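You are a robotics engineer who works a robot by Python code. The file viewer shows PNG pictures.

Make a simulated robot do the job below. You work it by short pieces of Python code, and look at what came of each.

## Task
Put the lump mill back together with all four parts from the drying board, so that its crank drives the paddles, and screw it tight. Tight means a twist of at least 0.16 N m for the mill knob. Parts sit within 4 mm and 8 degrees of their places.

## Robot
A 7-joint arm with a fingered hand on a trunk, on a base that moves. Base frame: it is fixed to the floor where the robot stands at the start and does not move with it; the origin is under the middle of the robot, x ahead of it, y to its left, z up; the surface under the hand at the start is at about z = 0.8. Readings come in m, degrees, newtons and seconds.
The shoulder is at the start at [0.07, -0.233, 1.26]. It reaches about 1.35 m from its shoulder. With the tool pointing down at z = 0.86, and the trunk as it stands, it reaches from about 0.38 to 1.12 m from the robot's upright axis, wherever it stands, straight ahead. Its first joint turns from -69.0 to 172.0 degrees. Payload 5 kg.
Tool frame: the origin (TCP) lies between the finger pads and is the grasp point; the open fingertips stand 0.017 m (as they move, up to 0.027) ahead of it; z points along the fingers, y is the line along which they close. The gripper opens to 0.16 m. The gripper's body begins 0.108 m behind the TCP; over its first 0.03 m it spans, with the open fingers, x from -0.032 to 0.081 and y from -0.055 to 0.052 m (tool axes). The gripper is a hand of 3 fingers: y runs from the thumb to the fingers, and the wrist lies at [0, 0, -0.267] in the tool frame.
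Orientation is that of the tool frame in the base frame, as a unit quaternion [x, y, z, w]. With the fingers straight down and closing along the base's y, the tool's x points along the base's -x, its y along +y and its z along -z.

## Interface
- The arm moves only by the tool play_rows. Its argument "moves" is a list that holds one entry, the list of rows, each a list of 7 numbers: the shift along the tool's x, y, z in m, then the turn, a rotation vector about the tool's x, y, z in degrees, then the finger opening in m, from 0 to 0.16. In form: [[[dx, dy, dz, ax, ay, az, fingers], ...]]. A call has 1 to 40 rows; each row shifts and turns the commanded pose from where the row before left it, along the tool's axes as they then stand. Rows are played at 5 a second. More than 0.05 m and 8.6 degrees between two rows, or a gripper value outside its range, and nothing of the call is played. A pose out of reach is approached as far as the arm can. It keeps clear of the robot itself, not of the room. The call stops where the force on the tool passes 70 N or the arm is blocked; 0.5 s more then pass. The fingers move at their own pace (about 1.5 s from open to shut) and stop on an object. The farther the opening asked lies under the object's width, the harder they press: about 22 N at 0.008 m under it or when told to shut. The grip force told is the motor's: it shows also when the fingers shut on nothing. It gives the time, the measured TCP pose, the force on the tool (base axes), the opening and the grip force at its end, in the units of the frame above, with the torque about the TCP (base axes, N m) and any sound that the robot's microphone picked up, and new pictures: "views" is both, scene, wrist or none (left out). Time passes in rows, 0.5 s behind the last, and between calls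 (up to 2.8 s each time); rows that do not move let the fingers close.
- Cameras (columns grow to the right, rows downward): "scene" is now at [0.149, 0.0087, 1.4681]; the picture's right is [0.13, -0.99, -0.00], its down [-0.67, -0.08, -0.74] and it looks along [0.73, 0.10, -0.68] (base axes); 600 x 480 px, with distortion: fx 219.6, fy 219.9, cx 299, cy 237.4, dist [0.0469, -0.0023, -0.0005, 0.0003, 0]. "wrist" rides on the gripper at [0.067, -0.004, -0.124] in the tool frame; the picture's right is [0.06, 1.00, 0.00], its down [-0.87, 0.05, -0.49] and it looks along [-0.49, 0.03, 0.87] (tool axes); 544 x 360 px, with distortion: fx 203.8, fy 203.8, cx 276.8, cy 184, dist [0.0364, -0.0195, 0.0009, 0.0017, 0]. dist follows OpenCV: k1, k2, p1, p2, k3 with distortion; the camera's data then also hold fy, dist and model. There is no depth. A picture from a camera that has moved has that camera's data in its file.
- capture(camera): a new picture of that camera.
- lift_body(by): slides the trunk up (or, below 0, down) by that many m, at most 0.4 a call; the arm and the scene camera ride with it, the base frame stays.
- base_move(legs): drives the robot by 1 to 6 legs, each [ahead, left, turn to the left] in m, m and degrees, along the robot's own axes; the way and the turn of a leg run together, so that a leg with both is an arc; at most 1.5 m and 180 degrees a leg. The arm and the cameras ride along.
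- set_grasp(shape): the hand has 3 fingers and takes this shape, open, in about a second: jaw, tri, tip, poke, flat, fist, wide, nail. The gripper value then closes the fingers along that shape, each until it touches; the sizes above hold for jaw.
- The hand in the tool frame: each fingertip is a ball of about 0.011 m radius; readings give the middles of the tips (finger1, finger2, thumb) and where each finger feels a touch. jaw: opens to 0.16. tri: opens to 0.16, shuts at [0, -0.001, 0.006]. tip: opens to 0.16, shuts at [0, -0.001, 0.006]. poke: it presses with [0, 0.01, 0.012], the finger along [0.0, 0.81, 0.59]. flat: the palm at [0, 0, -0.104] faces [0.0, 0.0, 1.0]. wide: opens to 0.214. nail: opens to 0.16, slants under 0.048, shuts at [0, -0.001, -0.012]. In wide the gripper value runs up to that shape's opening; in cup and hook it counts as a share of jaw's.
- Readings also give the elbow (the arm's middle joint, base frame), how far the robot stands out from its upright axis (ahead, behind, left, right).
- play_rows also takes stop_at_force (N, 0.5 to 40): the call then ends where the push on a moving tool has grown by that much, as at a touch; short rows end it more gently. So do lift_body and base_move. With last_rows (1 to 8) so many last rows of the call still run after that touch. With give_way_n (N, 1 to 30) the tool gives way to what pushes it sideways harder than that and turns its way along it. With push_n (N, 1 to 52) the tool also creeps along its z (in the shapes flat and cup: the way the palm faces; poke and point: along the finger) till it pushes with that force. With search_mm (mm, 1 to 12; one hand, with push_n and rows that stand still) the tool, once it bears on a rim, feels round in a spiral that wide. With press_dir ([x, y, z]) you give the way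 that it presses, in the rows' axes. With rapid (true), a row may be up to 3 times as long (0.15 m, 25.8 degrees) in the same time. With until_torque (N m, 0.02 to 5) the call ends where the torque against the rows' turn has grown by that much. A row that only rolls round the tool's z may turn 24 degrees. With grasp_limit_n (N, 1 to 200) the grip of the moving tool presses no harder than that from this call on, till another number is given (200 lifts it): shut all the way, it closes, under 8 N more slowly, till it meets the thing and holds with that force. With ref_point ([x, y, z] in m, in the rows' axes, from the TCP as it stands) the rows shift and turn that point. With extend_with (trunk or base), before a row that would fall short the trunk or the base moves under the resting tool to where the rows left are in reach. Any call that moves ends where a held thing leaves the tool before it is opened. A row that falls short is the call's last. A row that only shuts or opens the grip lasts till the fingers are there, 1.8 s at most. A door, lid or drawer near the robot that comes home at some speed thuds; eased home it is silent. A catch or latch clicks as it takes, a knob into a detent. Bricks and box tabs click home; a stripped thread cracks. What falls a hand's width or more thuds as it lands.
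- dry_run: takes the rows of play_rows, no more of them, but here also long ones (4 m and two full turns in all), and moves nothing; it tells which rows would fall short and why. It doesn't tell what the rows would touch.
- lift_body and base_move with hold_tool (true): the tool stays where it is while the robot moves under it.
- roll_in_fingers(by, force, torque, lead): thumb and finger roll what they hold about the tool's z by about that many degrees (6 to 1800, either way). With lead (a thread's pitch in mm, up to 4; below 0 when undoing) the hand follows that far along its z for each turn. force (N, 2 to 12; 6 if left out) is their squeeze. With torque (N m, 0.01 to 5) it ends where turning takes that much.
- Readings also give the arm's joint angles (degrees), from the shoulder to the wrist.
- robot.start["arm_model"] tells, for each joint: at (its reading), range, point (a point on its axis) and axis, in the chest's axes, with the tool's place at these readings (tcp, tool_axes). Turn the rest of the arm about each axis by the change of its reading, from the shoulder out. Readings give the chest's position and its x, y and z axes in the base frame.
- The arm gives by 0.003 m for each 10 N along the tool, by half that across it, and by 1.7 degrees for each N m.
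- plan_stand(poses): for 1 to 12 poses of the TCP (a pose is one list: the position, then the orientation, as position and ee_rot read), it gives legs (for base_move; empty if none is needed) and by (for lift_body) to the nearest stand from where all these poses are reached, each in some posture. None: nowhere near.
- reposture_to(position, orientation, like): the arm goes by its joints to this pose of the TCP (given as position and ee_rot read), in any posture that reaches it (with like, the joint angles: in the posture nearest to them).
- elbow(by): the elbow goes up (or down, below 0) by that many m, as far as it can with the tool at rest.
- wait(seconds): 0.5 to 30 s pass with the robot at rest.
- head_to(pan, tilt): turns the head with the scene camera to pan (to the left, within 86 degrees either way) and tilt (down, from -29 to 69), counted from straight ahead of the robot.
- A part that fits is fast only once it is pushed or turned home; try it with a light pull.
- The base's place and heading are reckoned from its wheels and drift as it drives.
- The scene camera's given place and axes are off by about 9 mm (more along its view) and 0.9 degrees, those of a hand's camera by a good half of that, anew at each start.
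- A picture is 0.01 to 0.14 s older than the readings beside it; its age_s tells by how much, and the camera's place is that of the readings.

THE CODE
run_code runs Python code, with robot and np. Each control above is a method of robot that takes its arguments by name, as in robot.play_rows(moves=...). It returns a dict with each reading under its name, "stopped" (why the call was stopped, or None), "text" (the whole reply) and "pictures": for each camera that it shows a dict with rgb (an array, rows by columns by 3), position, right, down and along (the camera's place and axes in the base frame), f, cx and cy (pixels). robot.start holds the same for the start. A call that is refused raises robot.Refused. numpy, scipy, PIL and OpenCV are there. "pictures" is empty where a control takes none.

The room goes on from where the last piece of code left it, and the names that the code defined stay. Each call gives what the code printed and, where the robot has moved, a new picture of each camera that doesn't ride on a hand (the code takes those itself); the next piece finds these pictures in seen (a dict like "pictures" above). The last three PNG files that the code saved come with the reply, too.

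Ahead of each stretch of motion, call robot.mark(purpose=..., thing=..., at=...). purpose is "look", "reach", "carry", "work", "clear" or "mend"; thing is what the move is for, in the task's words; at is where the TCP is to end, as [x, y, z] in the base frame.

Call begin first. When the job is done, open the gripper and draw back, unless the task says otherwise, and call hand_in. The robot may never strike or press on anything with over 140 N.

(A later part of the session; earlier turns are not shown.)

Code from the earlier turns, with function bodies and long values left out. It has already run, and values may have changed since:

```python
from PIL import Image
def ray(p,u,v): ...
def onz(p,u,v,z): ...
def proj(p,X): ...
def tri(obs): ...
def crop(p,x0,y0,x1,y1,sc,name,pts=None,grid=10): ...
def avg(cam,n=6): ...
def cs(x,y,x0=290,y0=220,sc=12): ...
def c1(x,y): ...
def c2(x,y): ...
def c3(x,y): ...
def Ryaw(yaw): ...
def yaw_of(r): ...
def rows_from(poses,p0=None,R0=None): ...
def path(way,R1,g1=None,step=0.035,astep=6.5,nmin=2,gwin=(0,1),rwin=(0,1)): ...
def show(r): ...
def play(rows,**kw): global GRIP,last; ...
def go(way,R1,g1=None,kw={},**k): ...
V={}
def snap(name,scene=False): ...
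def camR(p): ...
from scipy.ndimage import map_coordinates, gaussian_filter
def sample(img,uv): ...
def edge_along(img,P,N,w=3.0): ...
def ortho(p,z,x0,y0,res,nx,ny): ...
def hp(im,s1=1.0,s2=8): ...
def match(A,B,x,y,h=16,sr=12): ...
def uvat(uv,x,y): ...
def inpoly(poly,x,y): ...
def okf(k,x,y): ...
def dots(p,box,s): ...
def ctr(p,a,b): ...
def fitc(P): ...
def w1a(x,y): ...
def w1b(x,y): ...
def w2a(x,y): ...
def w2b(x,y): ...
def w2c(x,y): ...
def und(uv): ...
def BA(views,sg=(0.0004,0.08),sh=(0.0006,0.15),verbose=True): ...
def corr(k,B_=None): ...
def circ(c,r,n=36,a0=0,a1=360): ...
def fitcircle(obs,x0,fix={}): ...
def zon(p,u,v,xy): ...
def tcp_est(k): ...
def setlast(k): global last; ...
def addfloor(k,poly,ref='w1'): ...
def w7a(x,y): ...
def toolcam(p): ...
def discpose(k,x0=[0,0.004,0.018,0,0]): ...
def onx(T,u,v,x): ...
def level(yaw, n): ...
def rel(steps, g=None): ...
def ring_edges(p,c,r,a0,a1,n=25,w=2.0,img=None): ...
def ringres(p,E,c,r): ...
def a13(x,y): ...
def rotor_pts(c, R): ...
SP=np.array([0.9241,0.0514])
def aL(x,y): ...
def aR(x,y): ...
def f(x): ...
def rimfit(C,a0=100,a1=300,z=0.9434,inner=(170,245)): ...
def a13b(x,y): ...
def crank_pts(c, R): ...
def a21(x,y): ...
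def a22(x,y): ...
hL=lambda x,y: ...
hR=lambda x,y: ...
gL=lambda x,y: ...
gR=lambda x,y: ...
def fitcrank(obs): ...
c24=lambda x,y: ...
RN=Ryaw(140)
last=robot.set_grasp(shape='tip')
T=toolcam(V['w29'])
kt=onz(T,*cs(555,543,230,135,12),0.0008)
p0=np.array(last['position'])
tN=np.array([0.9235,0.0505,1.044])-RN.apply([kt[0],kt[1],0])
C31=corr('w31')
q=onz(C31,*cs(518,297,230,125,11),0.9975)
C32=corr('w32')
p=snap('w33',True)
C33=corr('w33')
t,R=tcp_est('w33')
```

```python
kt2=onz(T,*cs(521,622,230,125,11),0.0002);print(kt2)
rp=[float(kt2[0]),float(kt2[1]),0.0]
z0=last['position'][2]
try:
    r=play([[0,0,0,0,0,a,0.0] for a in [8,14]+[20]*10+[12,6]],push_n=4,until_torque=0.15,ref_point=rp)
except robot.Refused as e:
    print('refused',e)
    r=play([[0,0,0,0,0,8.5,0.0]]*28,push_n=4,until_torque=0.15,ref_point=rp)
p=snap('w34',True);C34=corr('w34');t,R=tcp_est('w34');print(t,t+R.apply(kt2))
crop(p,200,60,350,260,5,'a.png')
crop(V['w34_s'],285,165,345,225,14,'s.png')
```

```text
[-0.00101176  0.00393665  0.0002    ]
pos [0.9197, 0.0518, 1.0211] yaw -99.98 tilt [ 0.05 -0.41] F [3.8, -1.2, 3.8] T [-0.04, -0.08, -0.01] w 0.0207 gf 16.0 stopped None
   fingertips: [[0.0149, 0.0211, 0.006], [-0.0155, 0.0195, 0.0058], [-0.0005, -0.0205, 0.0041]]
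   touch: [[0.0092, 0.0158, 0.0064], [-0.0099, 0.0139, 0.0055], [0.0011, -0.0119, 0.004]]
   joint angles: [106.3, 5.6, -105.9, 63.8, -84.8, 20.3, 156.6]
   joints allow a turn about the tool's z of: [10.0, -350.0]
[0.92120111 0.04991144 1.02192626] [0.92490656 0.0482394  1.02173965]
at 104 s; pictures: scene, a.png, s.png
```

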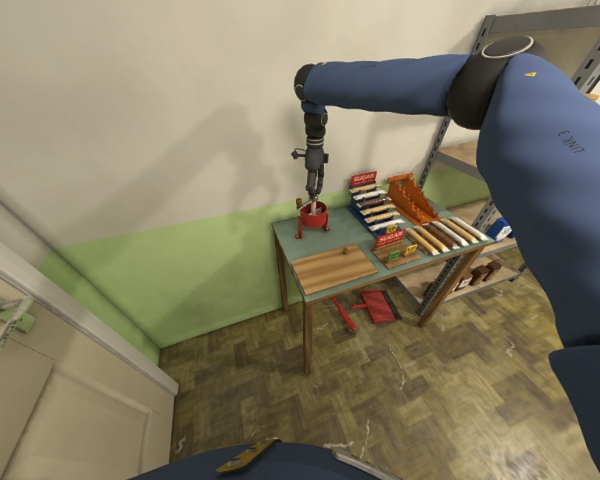

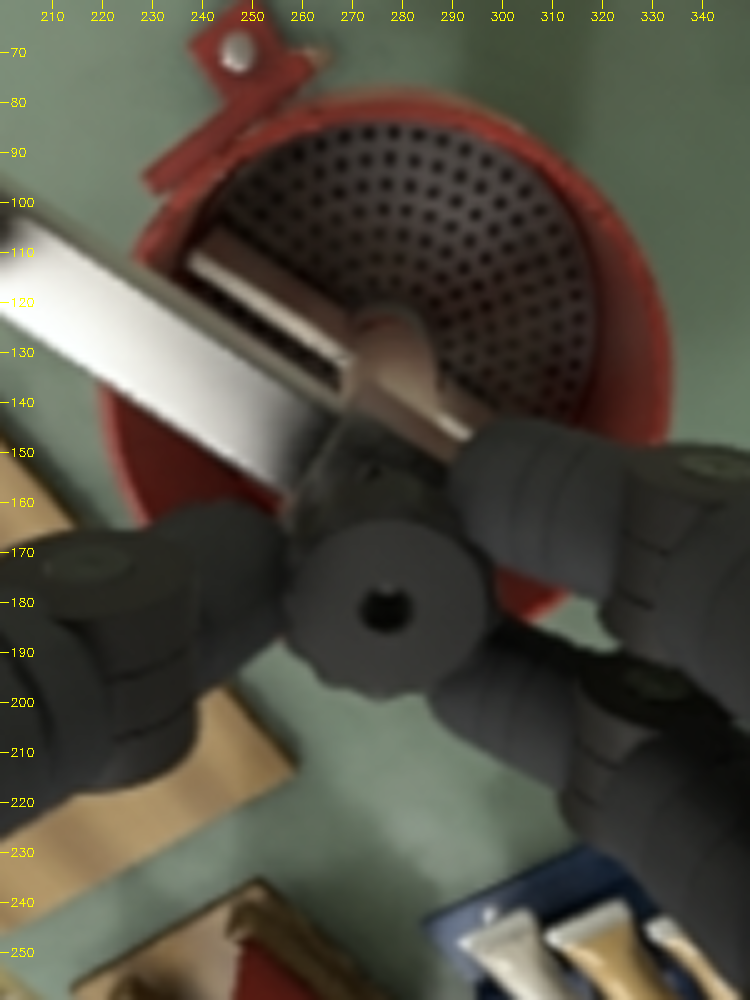

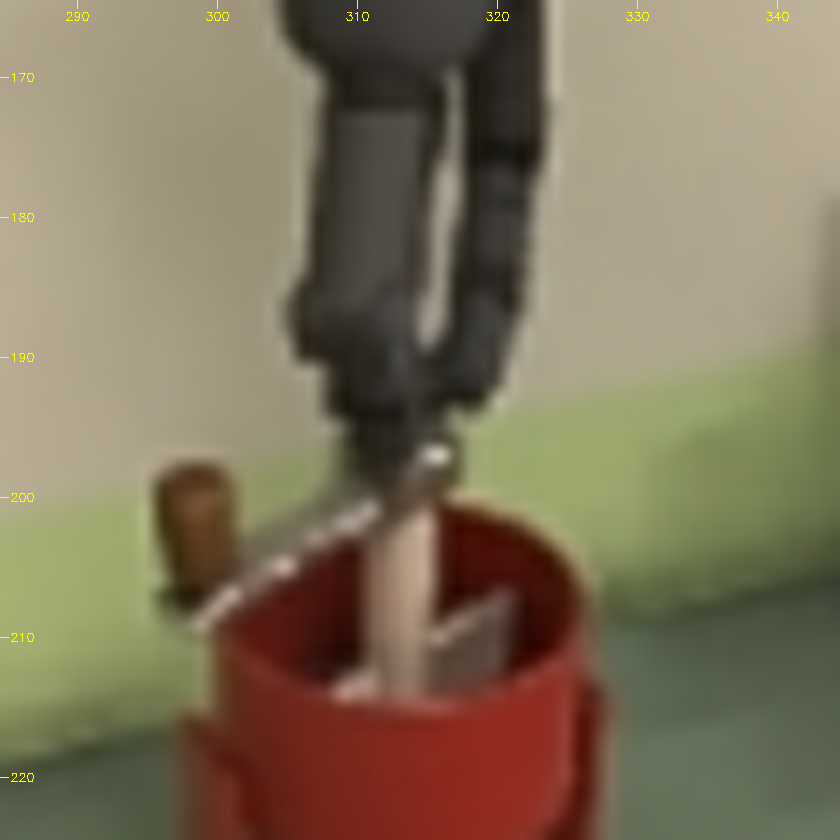

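```python
r=robot.roll_in_fingers(by=1080,force=9,torque=0.22,lead=1.0);last=r;print(r['text'])
p=snap('w35',True);C35=corr('w35');t,R=tcp_est('w35');print(t)
crop(p,200,60,350,260,5,'a.png')
crop(V['w35_s'],285,165,345,225,14,'s.png')
```

```text
clock: 168.8
position: [0.9228, 0.0521, 1.0189]
ee_rot: [0.711, 0.703, 0.003, 0.002]
force: [0.4, -0.4, -0.6]
mean force: [0.14, 0.31, 0.14]
wrist_torque: [-0.01, -0.02, 0.03]
grip_width: 0.0254
grip_force: 0.1
shape: tip
fingertips: [[0.0146, 0.0222, 0.0061], [-0.0146, 0.0219, 0.0073], [-0.0005, -0.0243, 0.0046]]
touch: [-, -, [0.0019, -0.0141, 0.0042]]
joint angles: [106.4, 6.0, -106.3, 64.2, -83.6, 20.3, 147.8]
elbow: [0.6112, -0.256, 1.4063]
trunk travel left (down, up): [-0.648, 0.292]
robot x, y, heading: [-0.0015, -0.0034, 0.0]
stands out: [0.995, 0.28, 0.28, 0.354]
chest position: [0.0064, -0.0023, 1.257]
chest axes: [[1.0, 0.0, -0.0057], [0.0, 1.0, 0.0017], [0.0057, -0.0017, 1.0]]
head pan, tilt: [7.3, 42.3]
fingers rolled: 710.0
strokes: 8
[0.92424209 0.05010832 1.01884159]
at 169 s; pictures: scene, a.png, s.png
```

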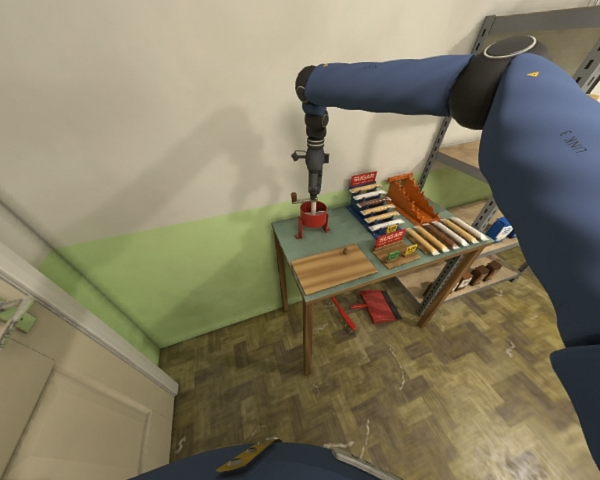

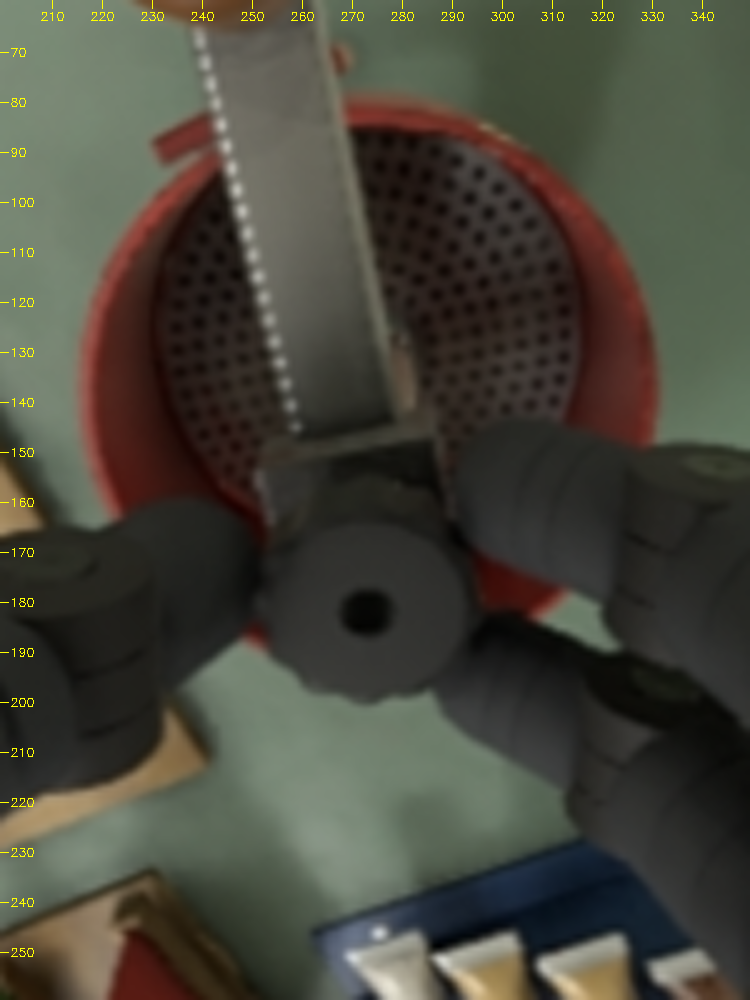

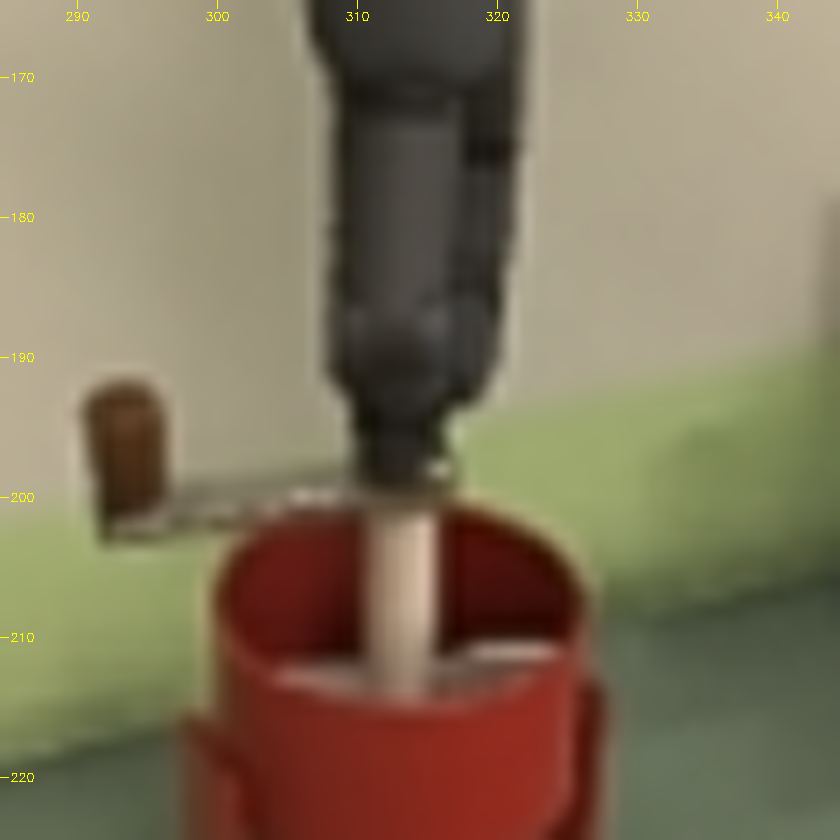

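```python
k3=onz(T,*cs(367,612,200,60,5),0.0);print(k3, rimfit(C35,20,190,inner=(30,70)), t+R.apply(k3))
want=np.array([-0.0005,0.0035,0])
d=k3-want
rows=[[float(d[0]),float(d[1]),0,0,0,0,0.038]]+[[0,0,0,0,0,-a,0.038] for a in [10,18]+[23]*10+[20,14,8]]
r=play(rows,ref_point=[float(want[0]),float(want[1]),0.0])
p=snap('w36',True);C36=corr('w36');t,R=tcp_est('w36');print(t)
crop(p,220,110,330,240,8,'a.png',pts=proj(T,[want]))
```

```text
[-0.00173333  0.00121136  0.        ] (array([0.9253, 0.0505, 0.9434]), np.float64(0.36)) [0.92543671 0.04836342 1.01884552]
pos [0.923, 0.0517, 1.0179] yaw -150.68 tilt [0.47 0.01] F [-0.5, -0.7, -0.1] T [0.01, 0.0, -0.01] w 0.036 gf 0.0 stopped None
   fingertips: [[0.0149, 0.0289, 0.0062], [-0.0155, 0.0293, 0.0073], [0.0006, -0.0303, 0.0051]]
   joint angles: [125.0, -4.3, -146.3, 74.8, -38.2, 46.6, -125.6]
   joints allow a turn about the tool's z of: [320.0, -40.0]
[0.92214037 0.04989805 1.01813052]
at 173 s; pictures: scene, a.png
```

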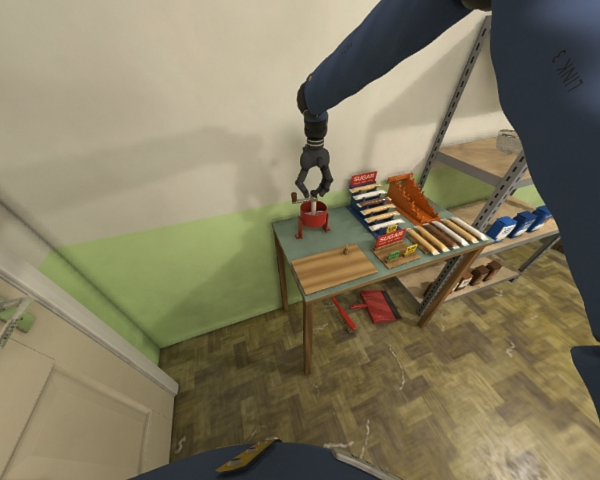

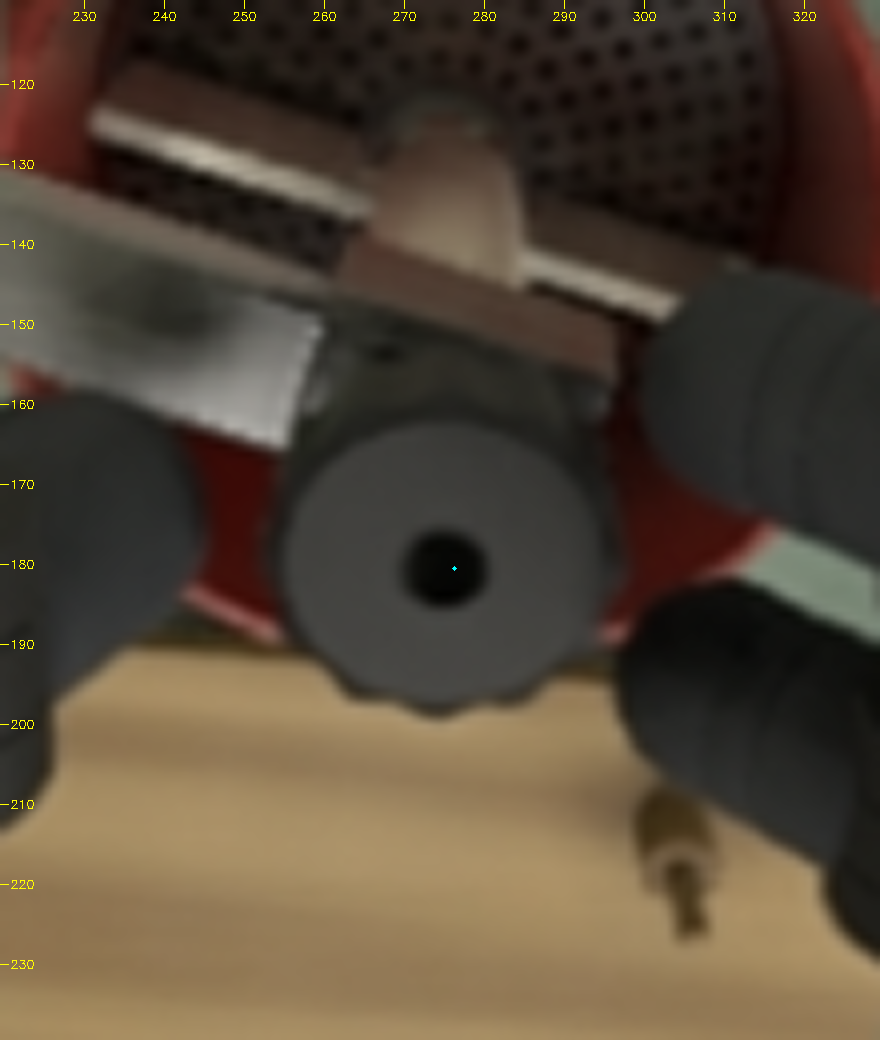

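```python
play([[0,-0.0005,0,0,0,0,0.0]],grasp_limit_n=16)
rp=[-0.0005,0.0035,0.0]
A=[8,14]+[16]*16+[14,8]
r=play([[0,0,a/360*0.001,0,0,a,0.0] for a in A],until_torque=0.1,ref_point=rp)
p=snap('w37',True);C37=corr('w37');t,R=tcp_est('w37');print(t)
crop(p,200,60,350,260,5,'a.png',pts=proj(T,[want]))
crop(V['w37_s'],285,165,345,225,14,'s.png')
```

```text
pos [0.9228, 0.0521, 1.0176] yaw -150.82 tilt [ 0.36 -0.02] F [-4.0, 0.1, -0.1] T [-0.04, 0.03, 0.01] w 0.0212 gf 16.2 stopped None
   fingertips: [[0.0145, 0.0222, 0.0065], [-0.0154, 0.0195, 0.006], [0.0004, -0.022, 0.005]]
   touch: [[0.0116, 0.0145, 0.0063], [-0.0102, 0.0138, 0.0055], [0.0008, -0.0126, 0.0049]]
   joint angles: [124.5, -3.9, -145.2, 74.5, -40.0, 46.2, -126.6]
   joints allow a turn about the tool's z of: [320.0, -40.0]
pos [0.9216, 0.0503, 1.0171] yaw -90.65 tilt [ 0.57 -0.08] F [-0.3, -3.2, -0.3] T [0.03, 0.0, 0.03] w 0.0203 gf 15.5 stopped None
   fingertips: [[0.0145, 0.0222, 0.0065], [-0.0149, 0.0205, 0.0069], [0.0002, -0.0213, 0.005]]
   touch: [[0.0112, 0.0148, 0.0069], [-0.0094, 0.0164, 0.0064], [-0.0002, -0.012, 0.0046]]
   joint angles: [112.5, 4.3, -118.8, 68.0, -73.1, 30.0, 153.3]
   joints allow a turn about the tool's z of: [20.0, -340.0]
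[0.92219401 0.04863626 1.01704256]
at 179 s; pictures: scene, a.png, s.png
```

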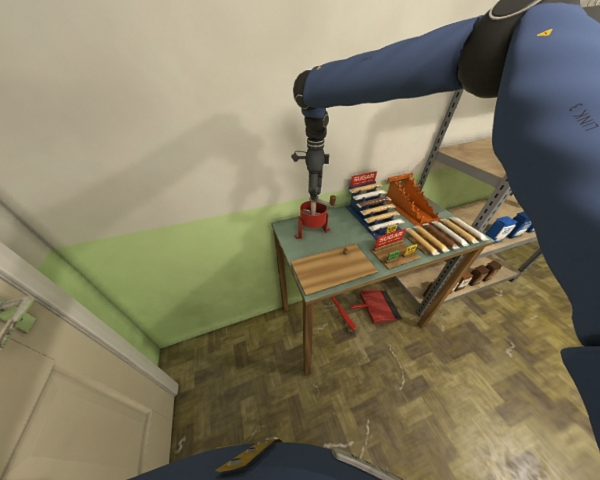

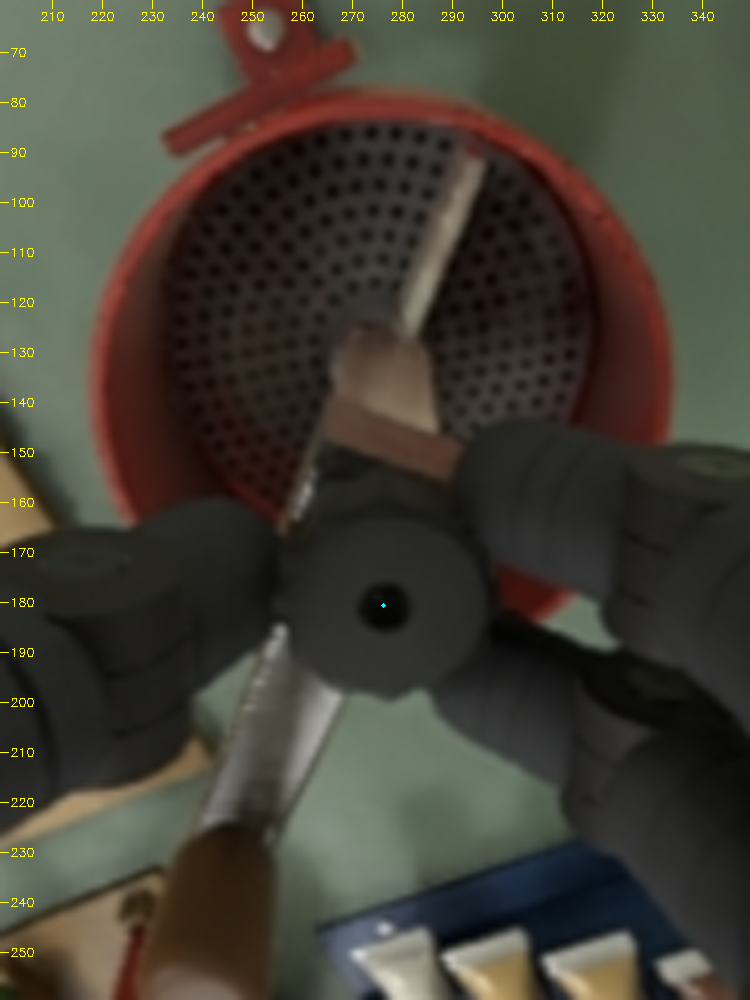

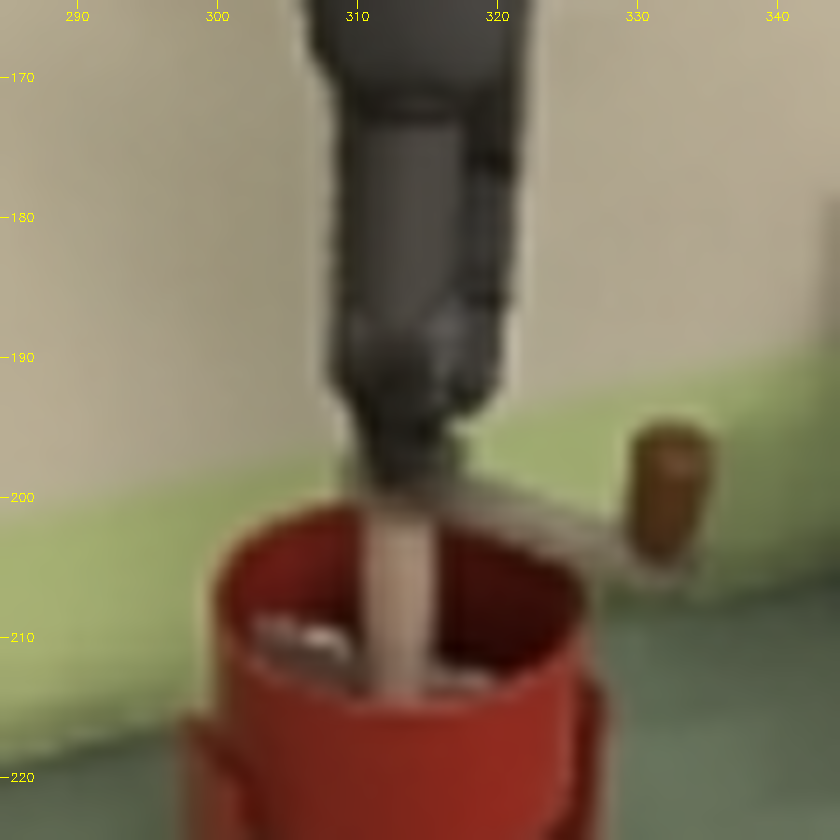

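```python
def back(total=300,dz=0.0):
    A=np.array([10,18]+[23]*int(round((total-70)/23))+[20,14,8],float);A*=total/A.sum()
    return play([[0,0,0,0,0,0,0.038]]+[[0,0,dz*a/total,0,0,-float(a),0.038] for a in A],ref_point=rp)
back(300,-0.001)
p=snap('w38')
def knobc(k):
    g=gaussian_filter(V[k]['rgb'].astype(float).mean(2),1.0)[170:192,265:288];m=np.clip((g.min()+0.5*(np.median(g)-g.min()))-g,0,None);yy,xx=np.mgrid[170:192,265:288]
    return onz(T,(m*xx).sum()/m.sum(),(m*yy).sum()/m.sum(),0.0)
kc=knobc('w38');print(kc)
crop(p,220,110,330,240,6,'b.png',pts=proj(T,[want]))
d=kc-want
if np.linalg.norm(d)<0.003:
    play([[0,float(d[1])*0.7,0,0,0,0,0.0]],grasp_limit_n=16)
    A=[8,12]+[14]*19+[8,6]
    r=play([[0,0,a/360*0.0008,0,0,a,0.0] for a in A],until_torque=0.1,ref_point=rp)
p=snap('w39',True);C39=corr('w39');t,R=tcp_est('w39');print(t,knobc('w39'))
crop(p,200,60,350,260,5,'a.png',pts=proj(T,[want]))
crop(V['w39_s'],285,165,345,225,14,'s.png')
```

```text
pos [0.9219, 0.0535, 1.0199] yaw -150.46 tilt [ 0.72 -0.05] F [0.5, -0.3, 0.3] T [0.02, -0.03, 0.0] w 0.0352 gf 0.1 stopped None
   fingertips: [[0.0148, 0.0289, 0.0066], [-0.0153, 0.0298, 0.0075], [-0.0003, -0.0313, 0.0045]]
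   joint angles: [125.1, -4.6, -146.8, 74.6, -37.7, 46.9, -125.3]
   joints allow a turn about the tool's z of: [320.0, -40.0]
[-0.00090364  0.00256269  0.        ]
pos [0.922, 0.0539, 1.0201] yaw -150.82 tilt [ 0.61 -0.08] F [-0.4, -0.3, 0.3] T [-0.02, -0.03, 0.01] w 0.018 gf 11.2 stopped None
   fingertips: [[0.0146, 0.0205, 0.0076], [-0.015, 0.0209, 0.0065], [-0.0001, -0.0218, 0.0046]]
   touch: [[0.0092, 0.0144, 0.0068], [-0.0087, 0.0157, 0.0075], [0.0005, -0.0116, 0.0052]]
   joint angles: [124.8, -4.2, -145.8, 74.3, -39.3, 46.6, -126.1]
   joints allow a turn about the tool's z of: [320.0, -40.0]
pos [0.9244, 0.0484, 1.0196] yaw 20.04 tilt [0.37 0.53] F [0.6, 3.0, 0.8] T [0.05, 0.04, -0.22] w 0.0192 gf 15.8 stopped stopped in row 16: the torque grew by the amount asked; the commanded pose is now the measured one
   fingertips: [[0.015, 0.0197, 0.0059], [-0.0144, 0.0198, 0.0071], [0.0002, -0.0202, 0.0039]]
   touch: [[0.0097, 0.0139, 0.0066], [-0.0089, 0.0146, 0.0072], [-0.0015, -0.0111, 0.005]]
   joint angles: [112.8, 4.4, -119.4, 67.5, -72.3, 30.9, 42.3]
   joints allow a turn about the tool's z of: [130.0, -230.0]
   stopped in row 16: the torque grew by the amount asked; the commanded pose is now the measured one
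[0.92507773 0.04777935 1.01967532] [-0.00144046  0.00366522  0.        ]
at 188 s; pictures: scene, b.png, a.png, s.png
```

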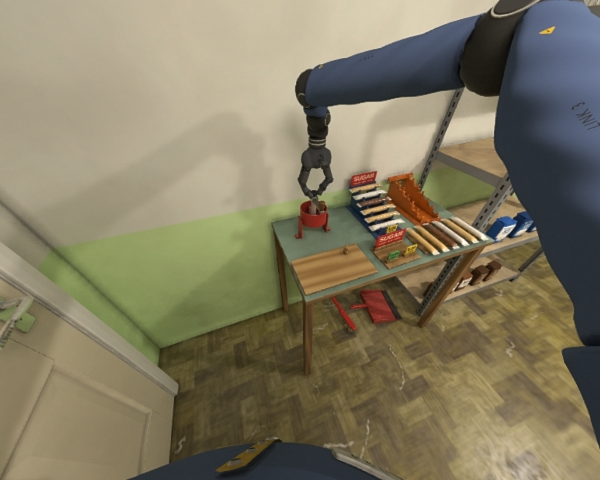

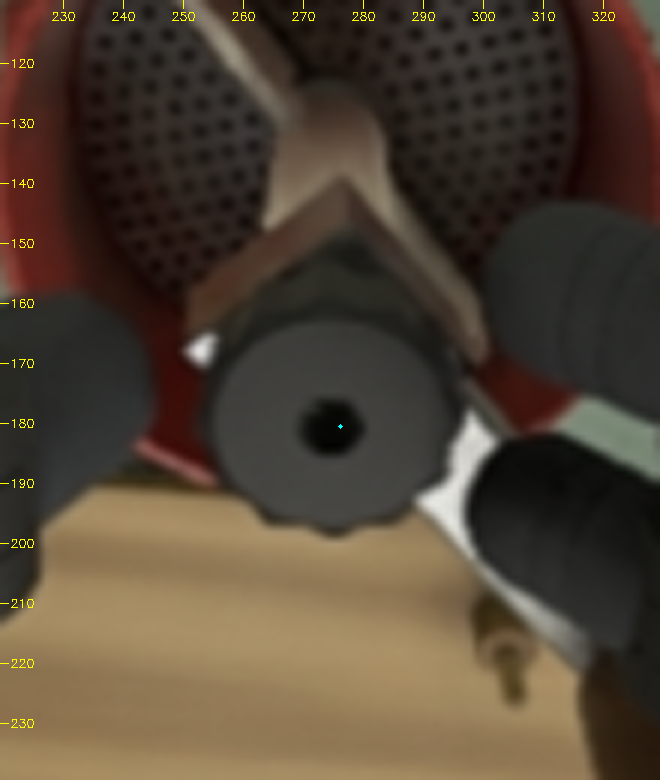

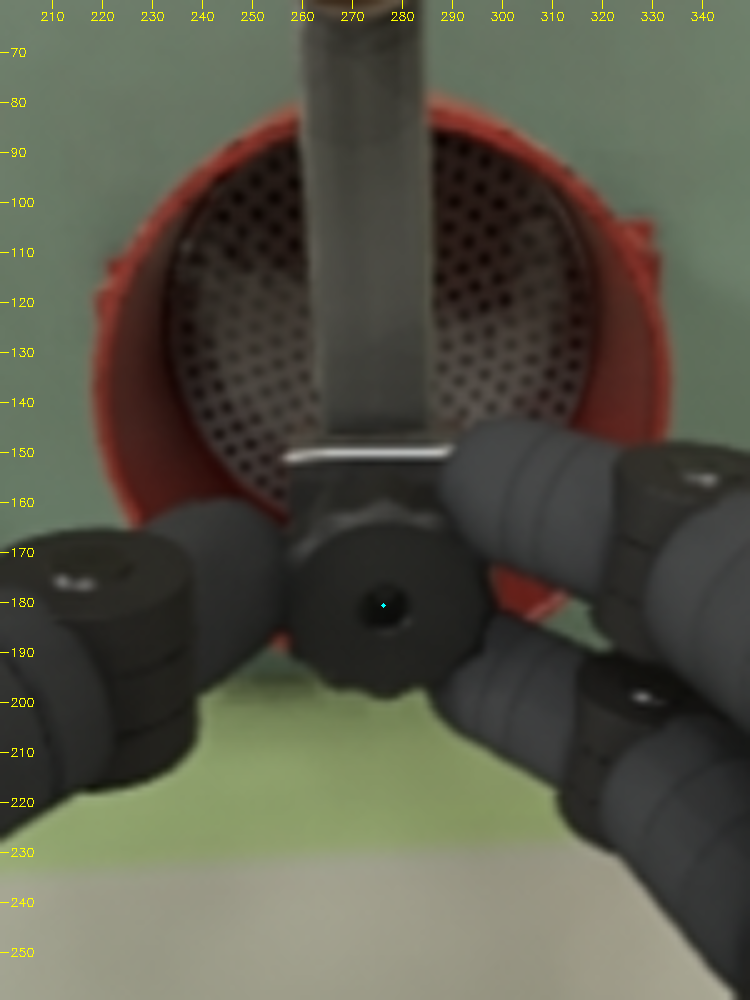

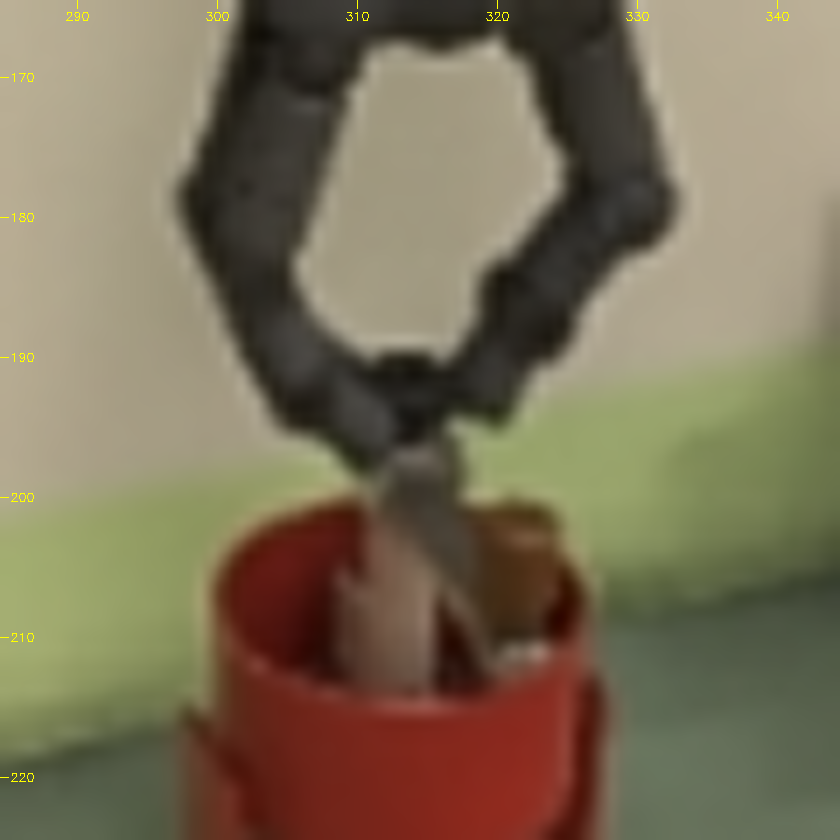

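```python
r=play([[0,0,0,0,0,1.5,0.0]]*3+[[0,0,0,0,0,0,0.0]]*2,ref_point=rp)
p=snap('w40')
ims=[]
for k in('w39','w40'):
    q=dict(V[k]);q['rgb']=np.clip(q['rgb'].astype(float)*2.2,0,255).astype(np.uint8);crop(q,240,135,315,210,9,'t.png');ims.append(np.array(Image.open('t.png')))
Image.fromarray(np.hstack(ims)).save('t.png')
```

```text
pos [0.924, 0.0486, 1.02] yaw 16.10 tilt [0.39 0.52] F [-0.9, 1.4, 0.4] T [-0.06, -0.01, 0.04] w 0.0182 gf 11.3 stopped None
   mean force: [-0.71, 1.24, 0.49]
   fingertips: [[0.015, 0.0197, 0.0059], [-0.0147, 0.0206, 0.0072], [0.0, -0.0208, 0.0049]]
   touch: [[0.01, 0.0134, 0.006], [-0.0087, 0.0154, 0.0071], [0.0002, -0.0123, 0.0053]]
   joint angles: [112.4, 4.5, -118.7, 67.2, -73.1, 30.4, 45.8]
   joints allow a turn about the tool's z of: [130.0, -240.0]
at 189 s; pictures: scene, t.png
```

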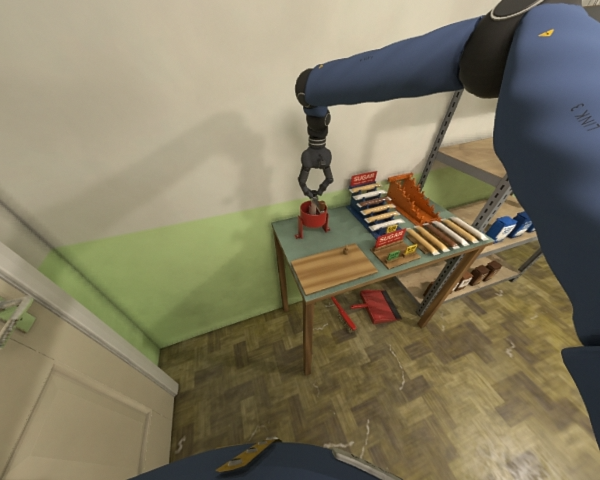

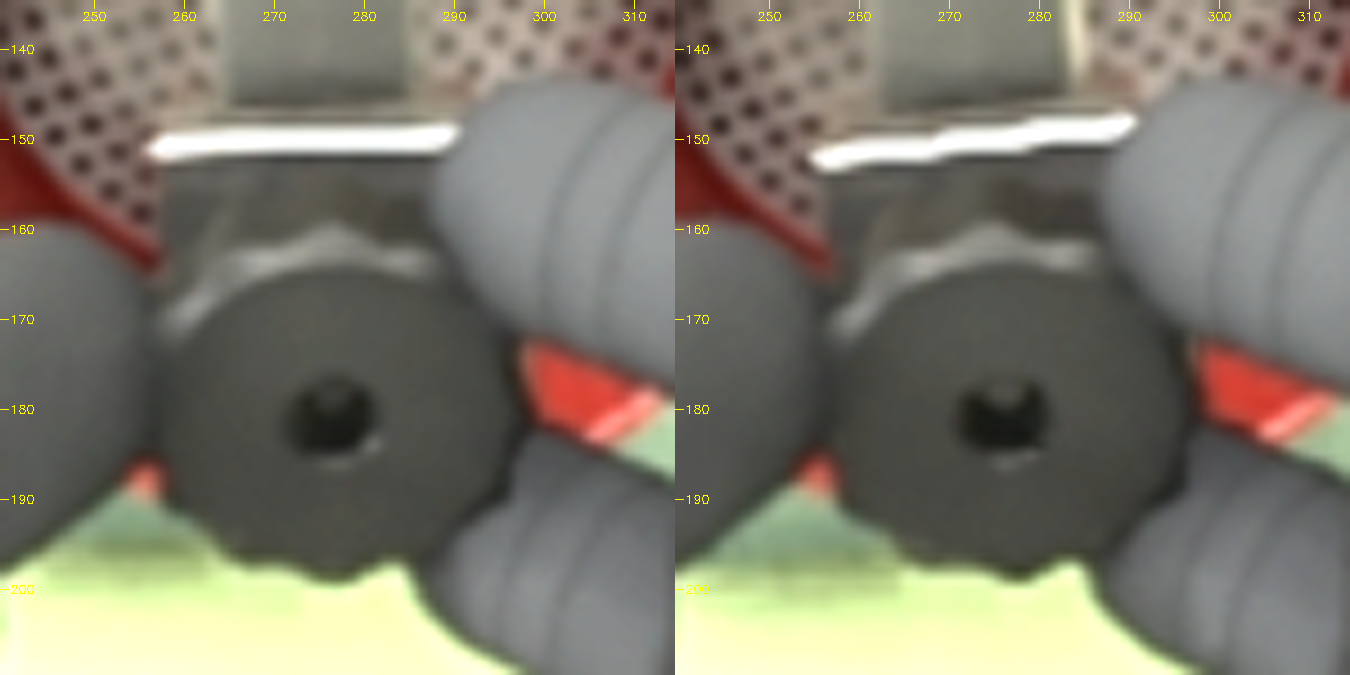

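```python
r=play([[0,0,0,0,0,1.2,0.0]]*3+[[0,0,0,0,0,0,0.0]]*2,ref_point=rp)
p=snap('w41')
ims=[]
for k in('w40','w41'):
    q=dict(V[k]);q['rgb']=np.clip(q['rgb'].astype(float)*2.2,0,255).astype(np.uint8);crop(q,240,135,315,210,9,'t.png');ims.append(np.array(Image.open('t.png')))
Image.fromarray(np.hstack(ims)).save('t.png')
```

```text
pos [0.925, 0.048, 1.0197] yaw 12.74 tilt [0.32 0.27] F [0.7, 1.3, -1.0] T [-0.01, 0.0, 0.24] w 0.0182 gf 15.7 stopped None
   mean force: [-1.02, 2.45, -0.06]
   fingertips: [[0.015, 0.0197, 0.0059], [-0.0147, 0.0206, 0.0072], [0.0003, -0.0206, 0.0041]]
   touch: [[0.0086, 0.0136, 0.0056], [-0.0098, 0.0146, 0.0084], [0.0003, -0.0101, 0.0051]]
   joint angles: [112.9, 4.3, -119.8, 67.6, -72.1, 31.1, 49.7]
   joints allow a turn about the tool's z of: [120.0, -240.0]
at 190 s; pictures: scene, t.png
```

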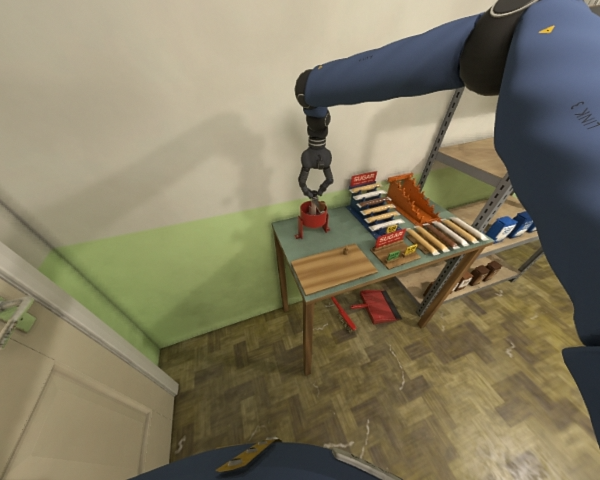

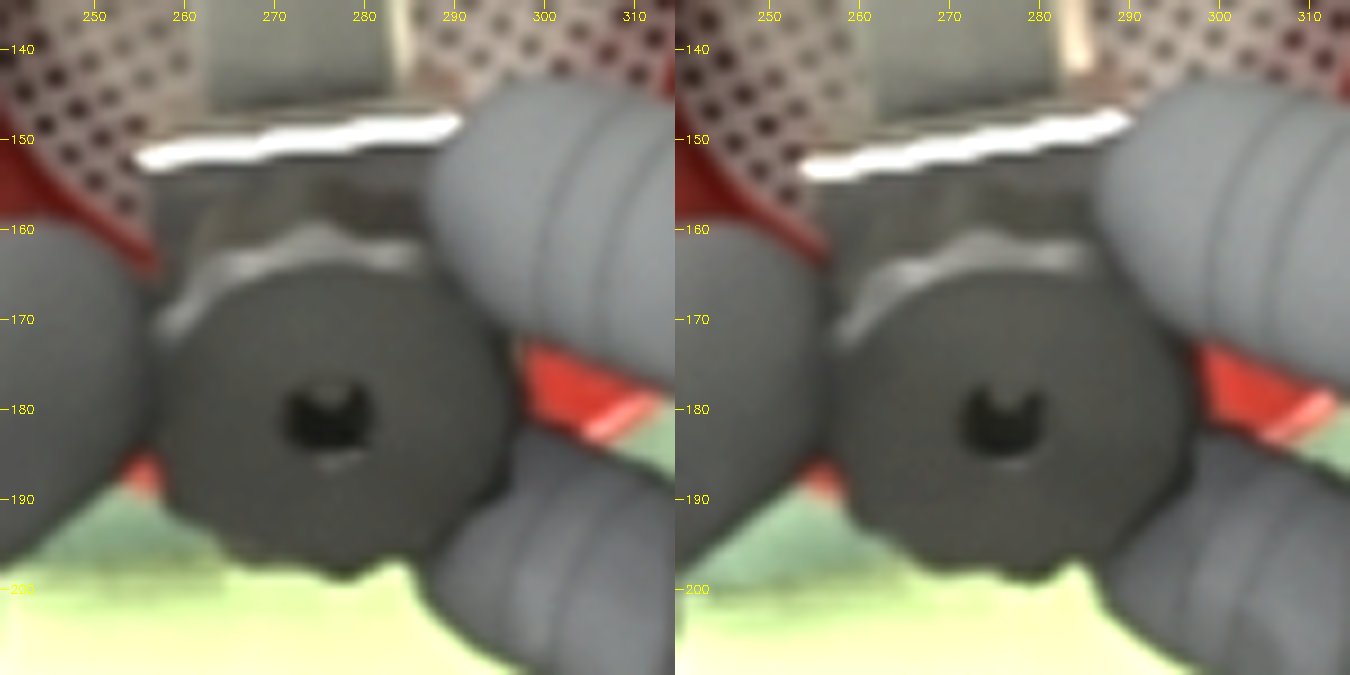

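```python
robot.mark(purpose='clear',thing='mill knob',at=[0.77,0.0,1.12])
play([[0,0,0,0,0,0,0.045]])
p=snap('w42');setlast('w42');p0=np.array(last['position'])
go([[p0[0],p0[1],1.10],[0.77,0.0,1.12]],Ryaw(13),0.11,step=0.035,gwin=(0.15,1))
p=snap('w43',True);C42,C43=corr('w42'),corr('w43')
crop(p,0,0,544,360,2.4,'w.png',grid=20)
u,v=proj(C43,[*SP,0.98])[0];u,v=int(u),int(v)
crop(p,u-50,v-60,u+50,v+45,10,'a.png',pts=proj(C43,[[*SP,1.017]]));print(u-50,v-60)
crop(V['w43_s'],270,170,440,310,7,'s.png')
```

```text
pos [0.9253, 0.0465, 1.0183] yaw 12.40 tilt [0.43 0.28] F [0.2, 0.7, 0.4] T [0.0, 0.02, -0.01] w 0.0456 gf 0.0 stopped None
   mean force: [-0.58, 1.18, -0.46]
   fingertips: [[0.0151, 0.0344, 0.0066], [-0.0149, 0.033, 0.0069], [0.0, -0.0349, 0.005]]
   joint angles: [112.9, 4.2, -119.8, 67.5, -72.2, 31.0, 50.0]
   joints allow a turn about the tool's z of: [120.0, -240.0]
est [0.9257 0.0468 1.0193] read [0.9253, 0.0465, 1.0183]
pos [0.7687, 0.002, 1.119] yaw 12.97 tilt [0.21 0.14] F [-0.4, -0.2, -0.2] T [-0.01, 0.0, 0.03] w 0.1077 gf 0.1 stopped None
   fingertips: [[0.0149, 0.0645, 0.0065], [-0.0146, 0.0651, 0.0071], [0.0004, -0.0671, 0.0051]]
   joint angles: [125.4, 16.2, -115.3, 96.4, -71.7, 31.4, 64.9]
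   joints allow a turn about the tool's z of: [110.0, -250.0]
226 165
at 194 s; pictures: scene, w.png, a.png, s.png
```

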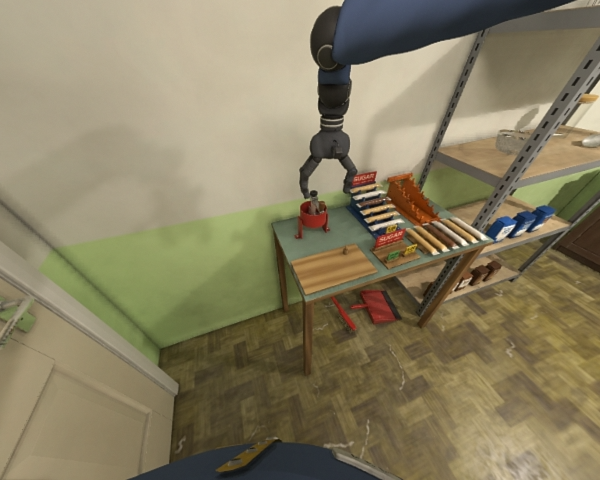

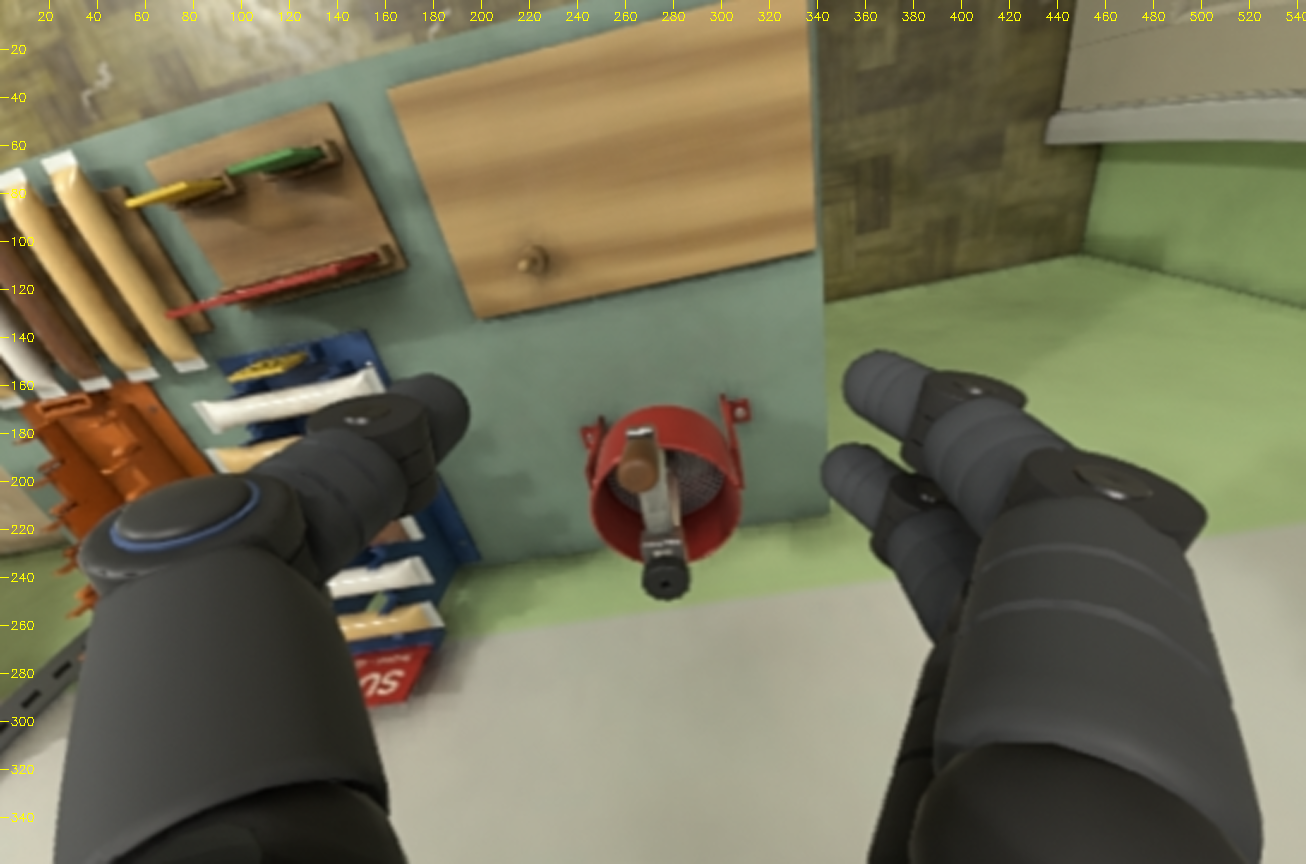

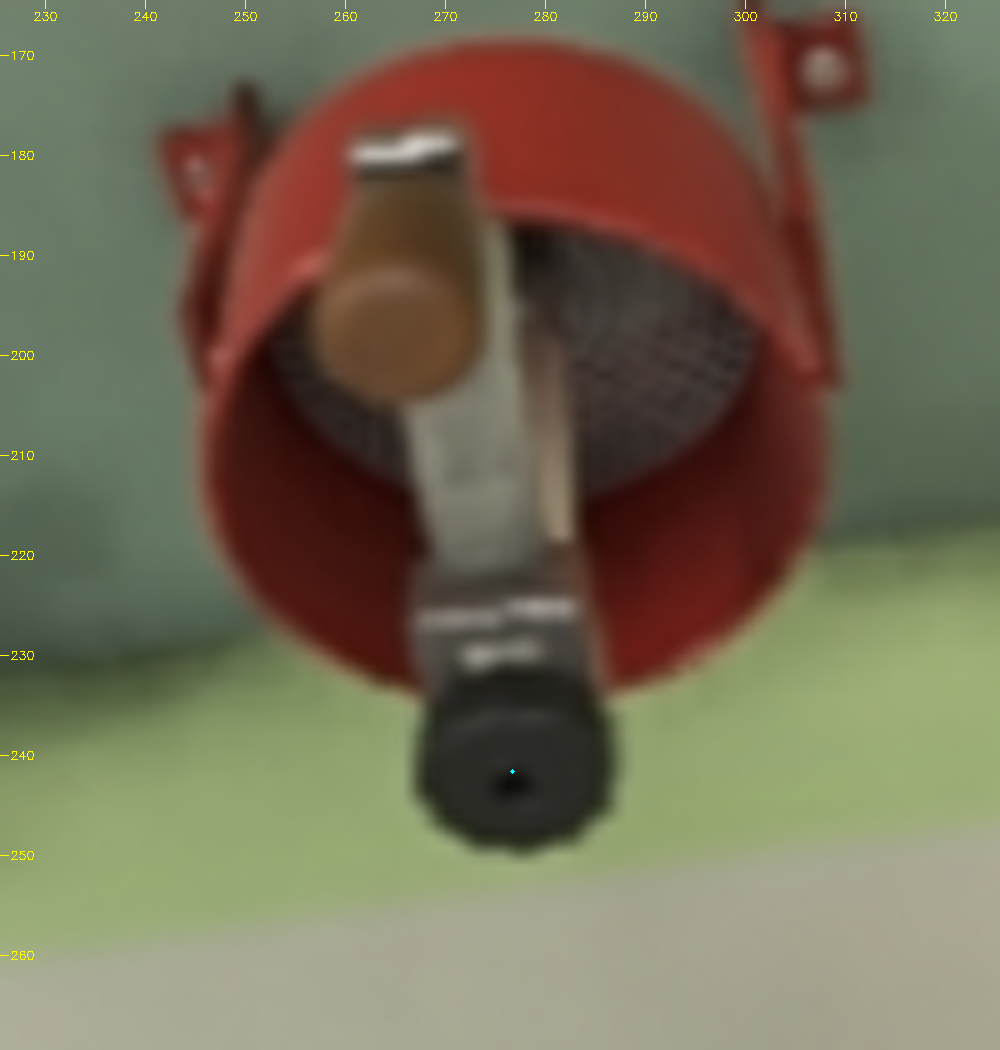

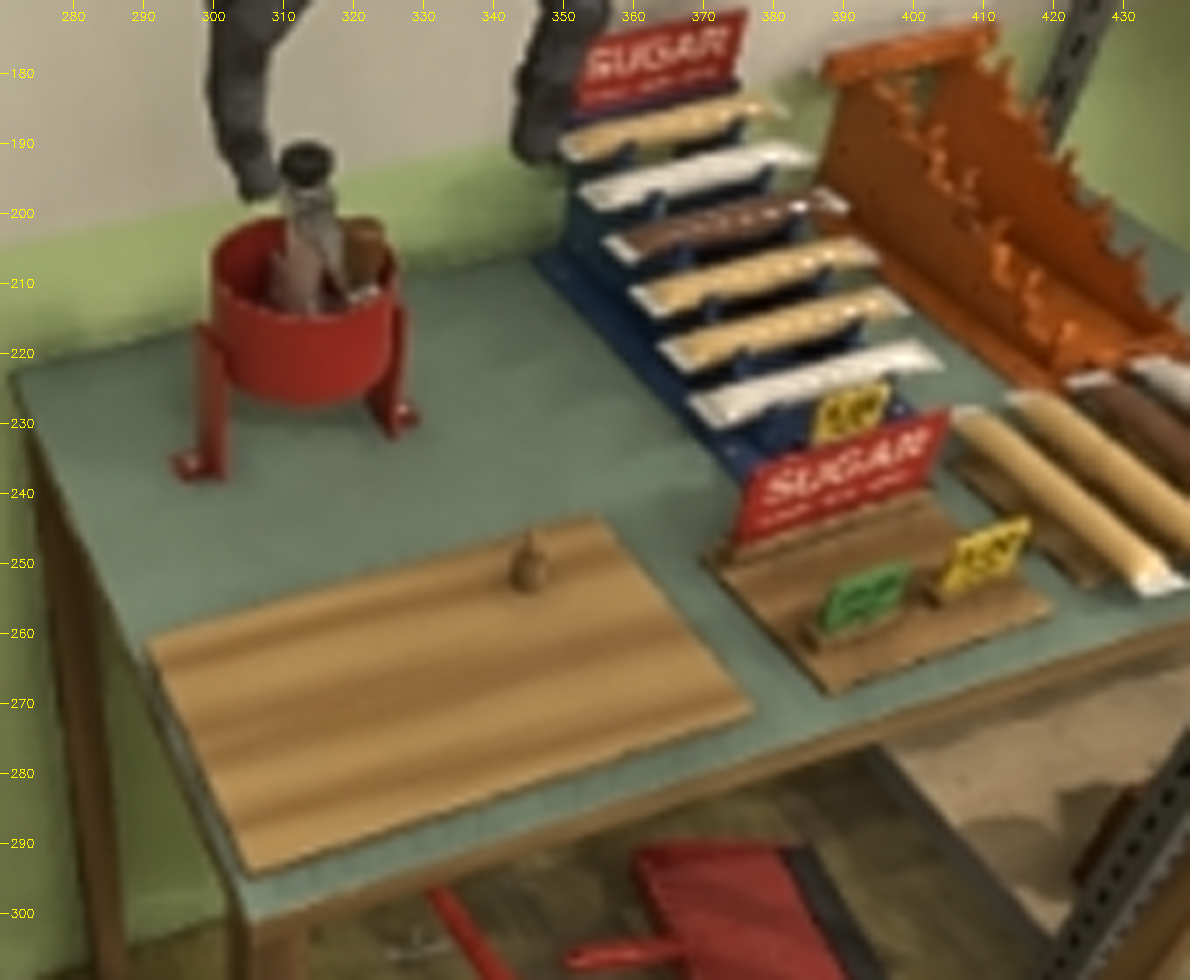

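```python
a43=lambda x,y:cs(x,y,226,165,10)
print('rim',rimfit(C43,-60,100,inner=(170,200)))
print('knob top',zon(C43,*a43(511,783),SP), tri([(C43,*a43(511,783)),(C42,*proj(T,[knobc('w42')])[0])]))
for z in(1.015,1.02,1.025): X=onz(C43,*a43(393,335),z);print('handle',z,X.round(4),np.linalg.norm(X[:2]-SP).round(4))
for z in(0.975,0.98,0.985): X=onz(C43,*a43(405,151),z);print('arm end',z,np.linalg.norm(X[:2]-SP).round(4))
print('arm end on board',np.linalg.norm(np.array([0.7335,-0.08])-[0.7732,-0.1599]))
for z in(0.995,0.998,1.001): X=onz(C43,*a43(497,612),z);print('hub edge',z,np.linalg.norm(X[:2]-SP).round(4))
crop(V['w42'],200,0,350,230,5,'a.png')
```

```text
rim (array([0.9239, 0.0514, 0.9434]), np.float64(0.24))
knob top [0.9242 0.0511 1.0194] (array([0.9269, 0.0516, 1.0167]), [0.0002, 0.0002])
handle 1.015 [0.8537 0.0142 1.015 ] 0.0796
handle 1.02 [0.8505 0.0136 1.02  ] 0.0828
handle 1.025 [0.8472 0.013  1.025 ] 0.086
arm end 0.975 0.086
arm end 0.98 0.0886
arm end 0.985 0.0912
arm end on board 0.0892193925108213
hub edge 0.995 0.0124
hub edge 0.998 0.015
hub edge 1.001 0.0176
at 194 s; pictures: a.png
```

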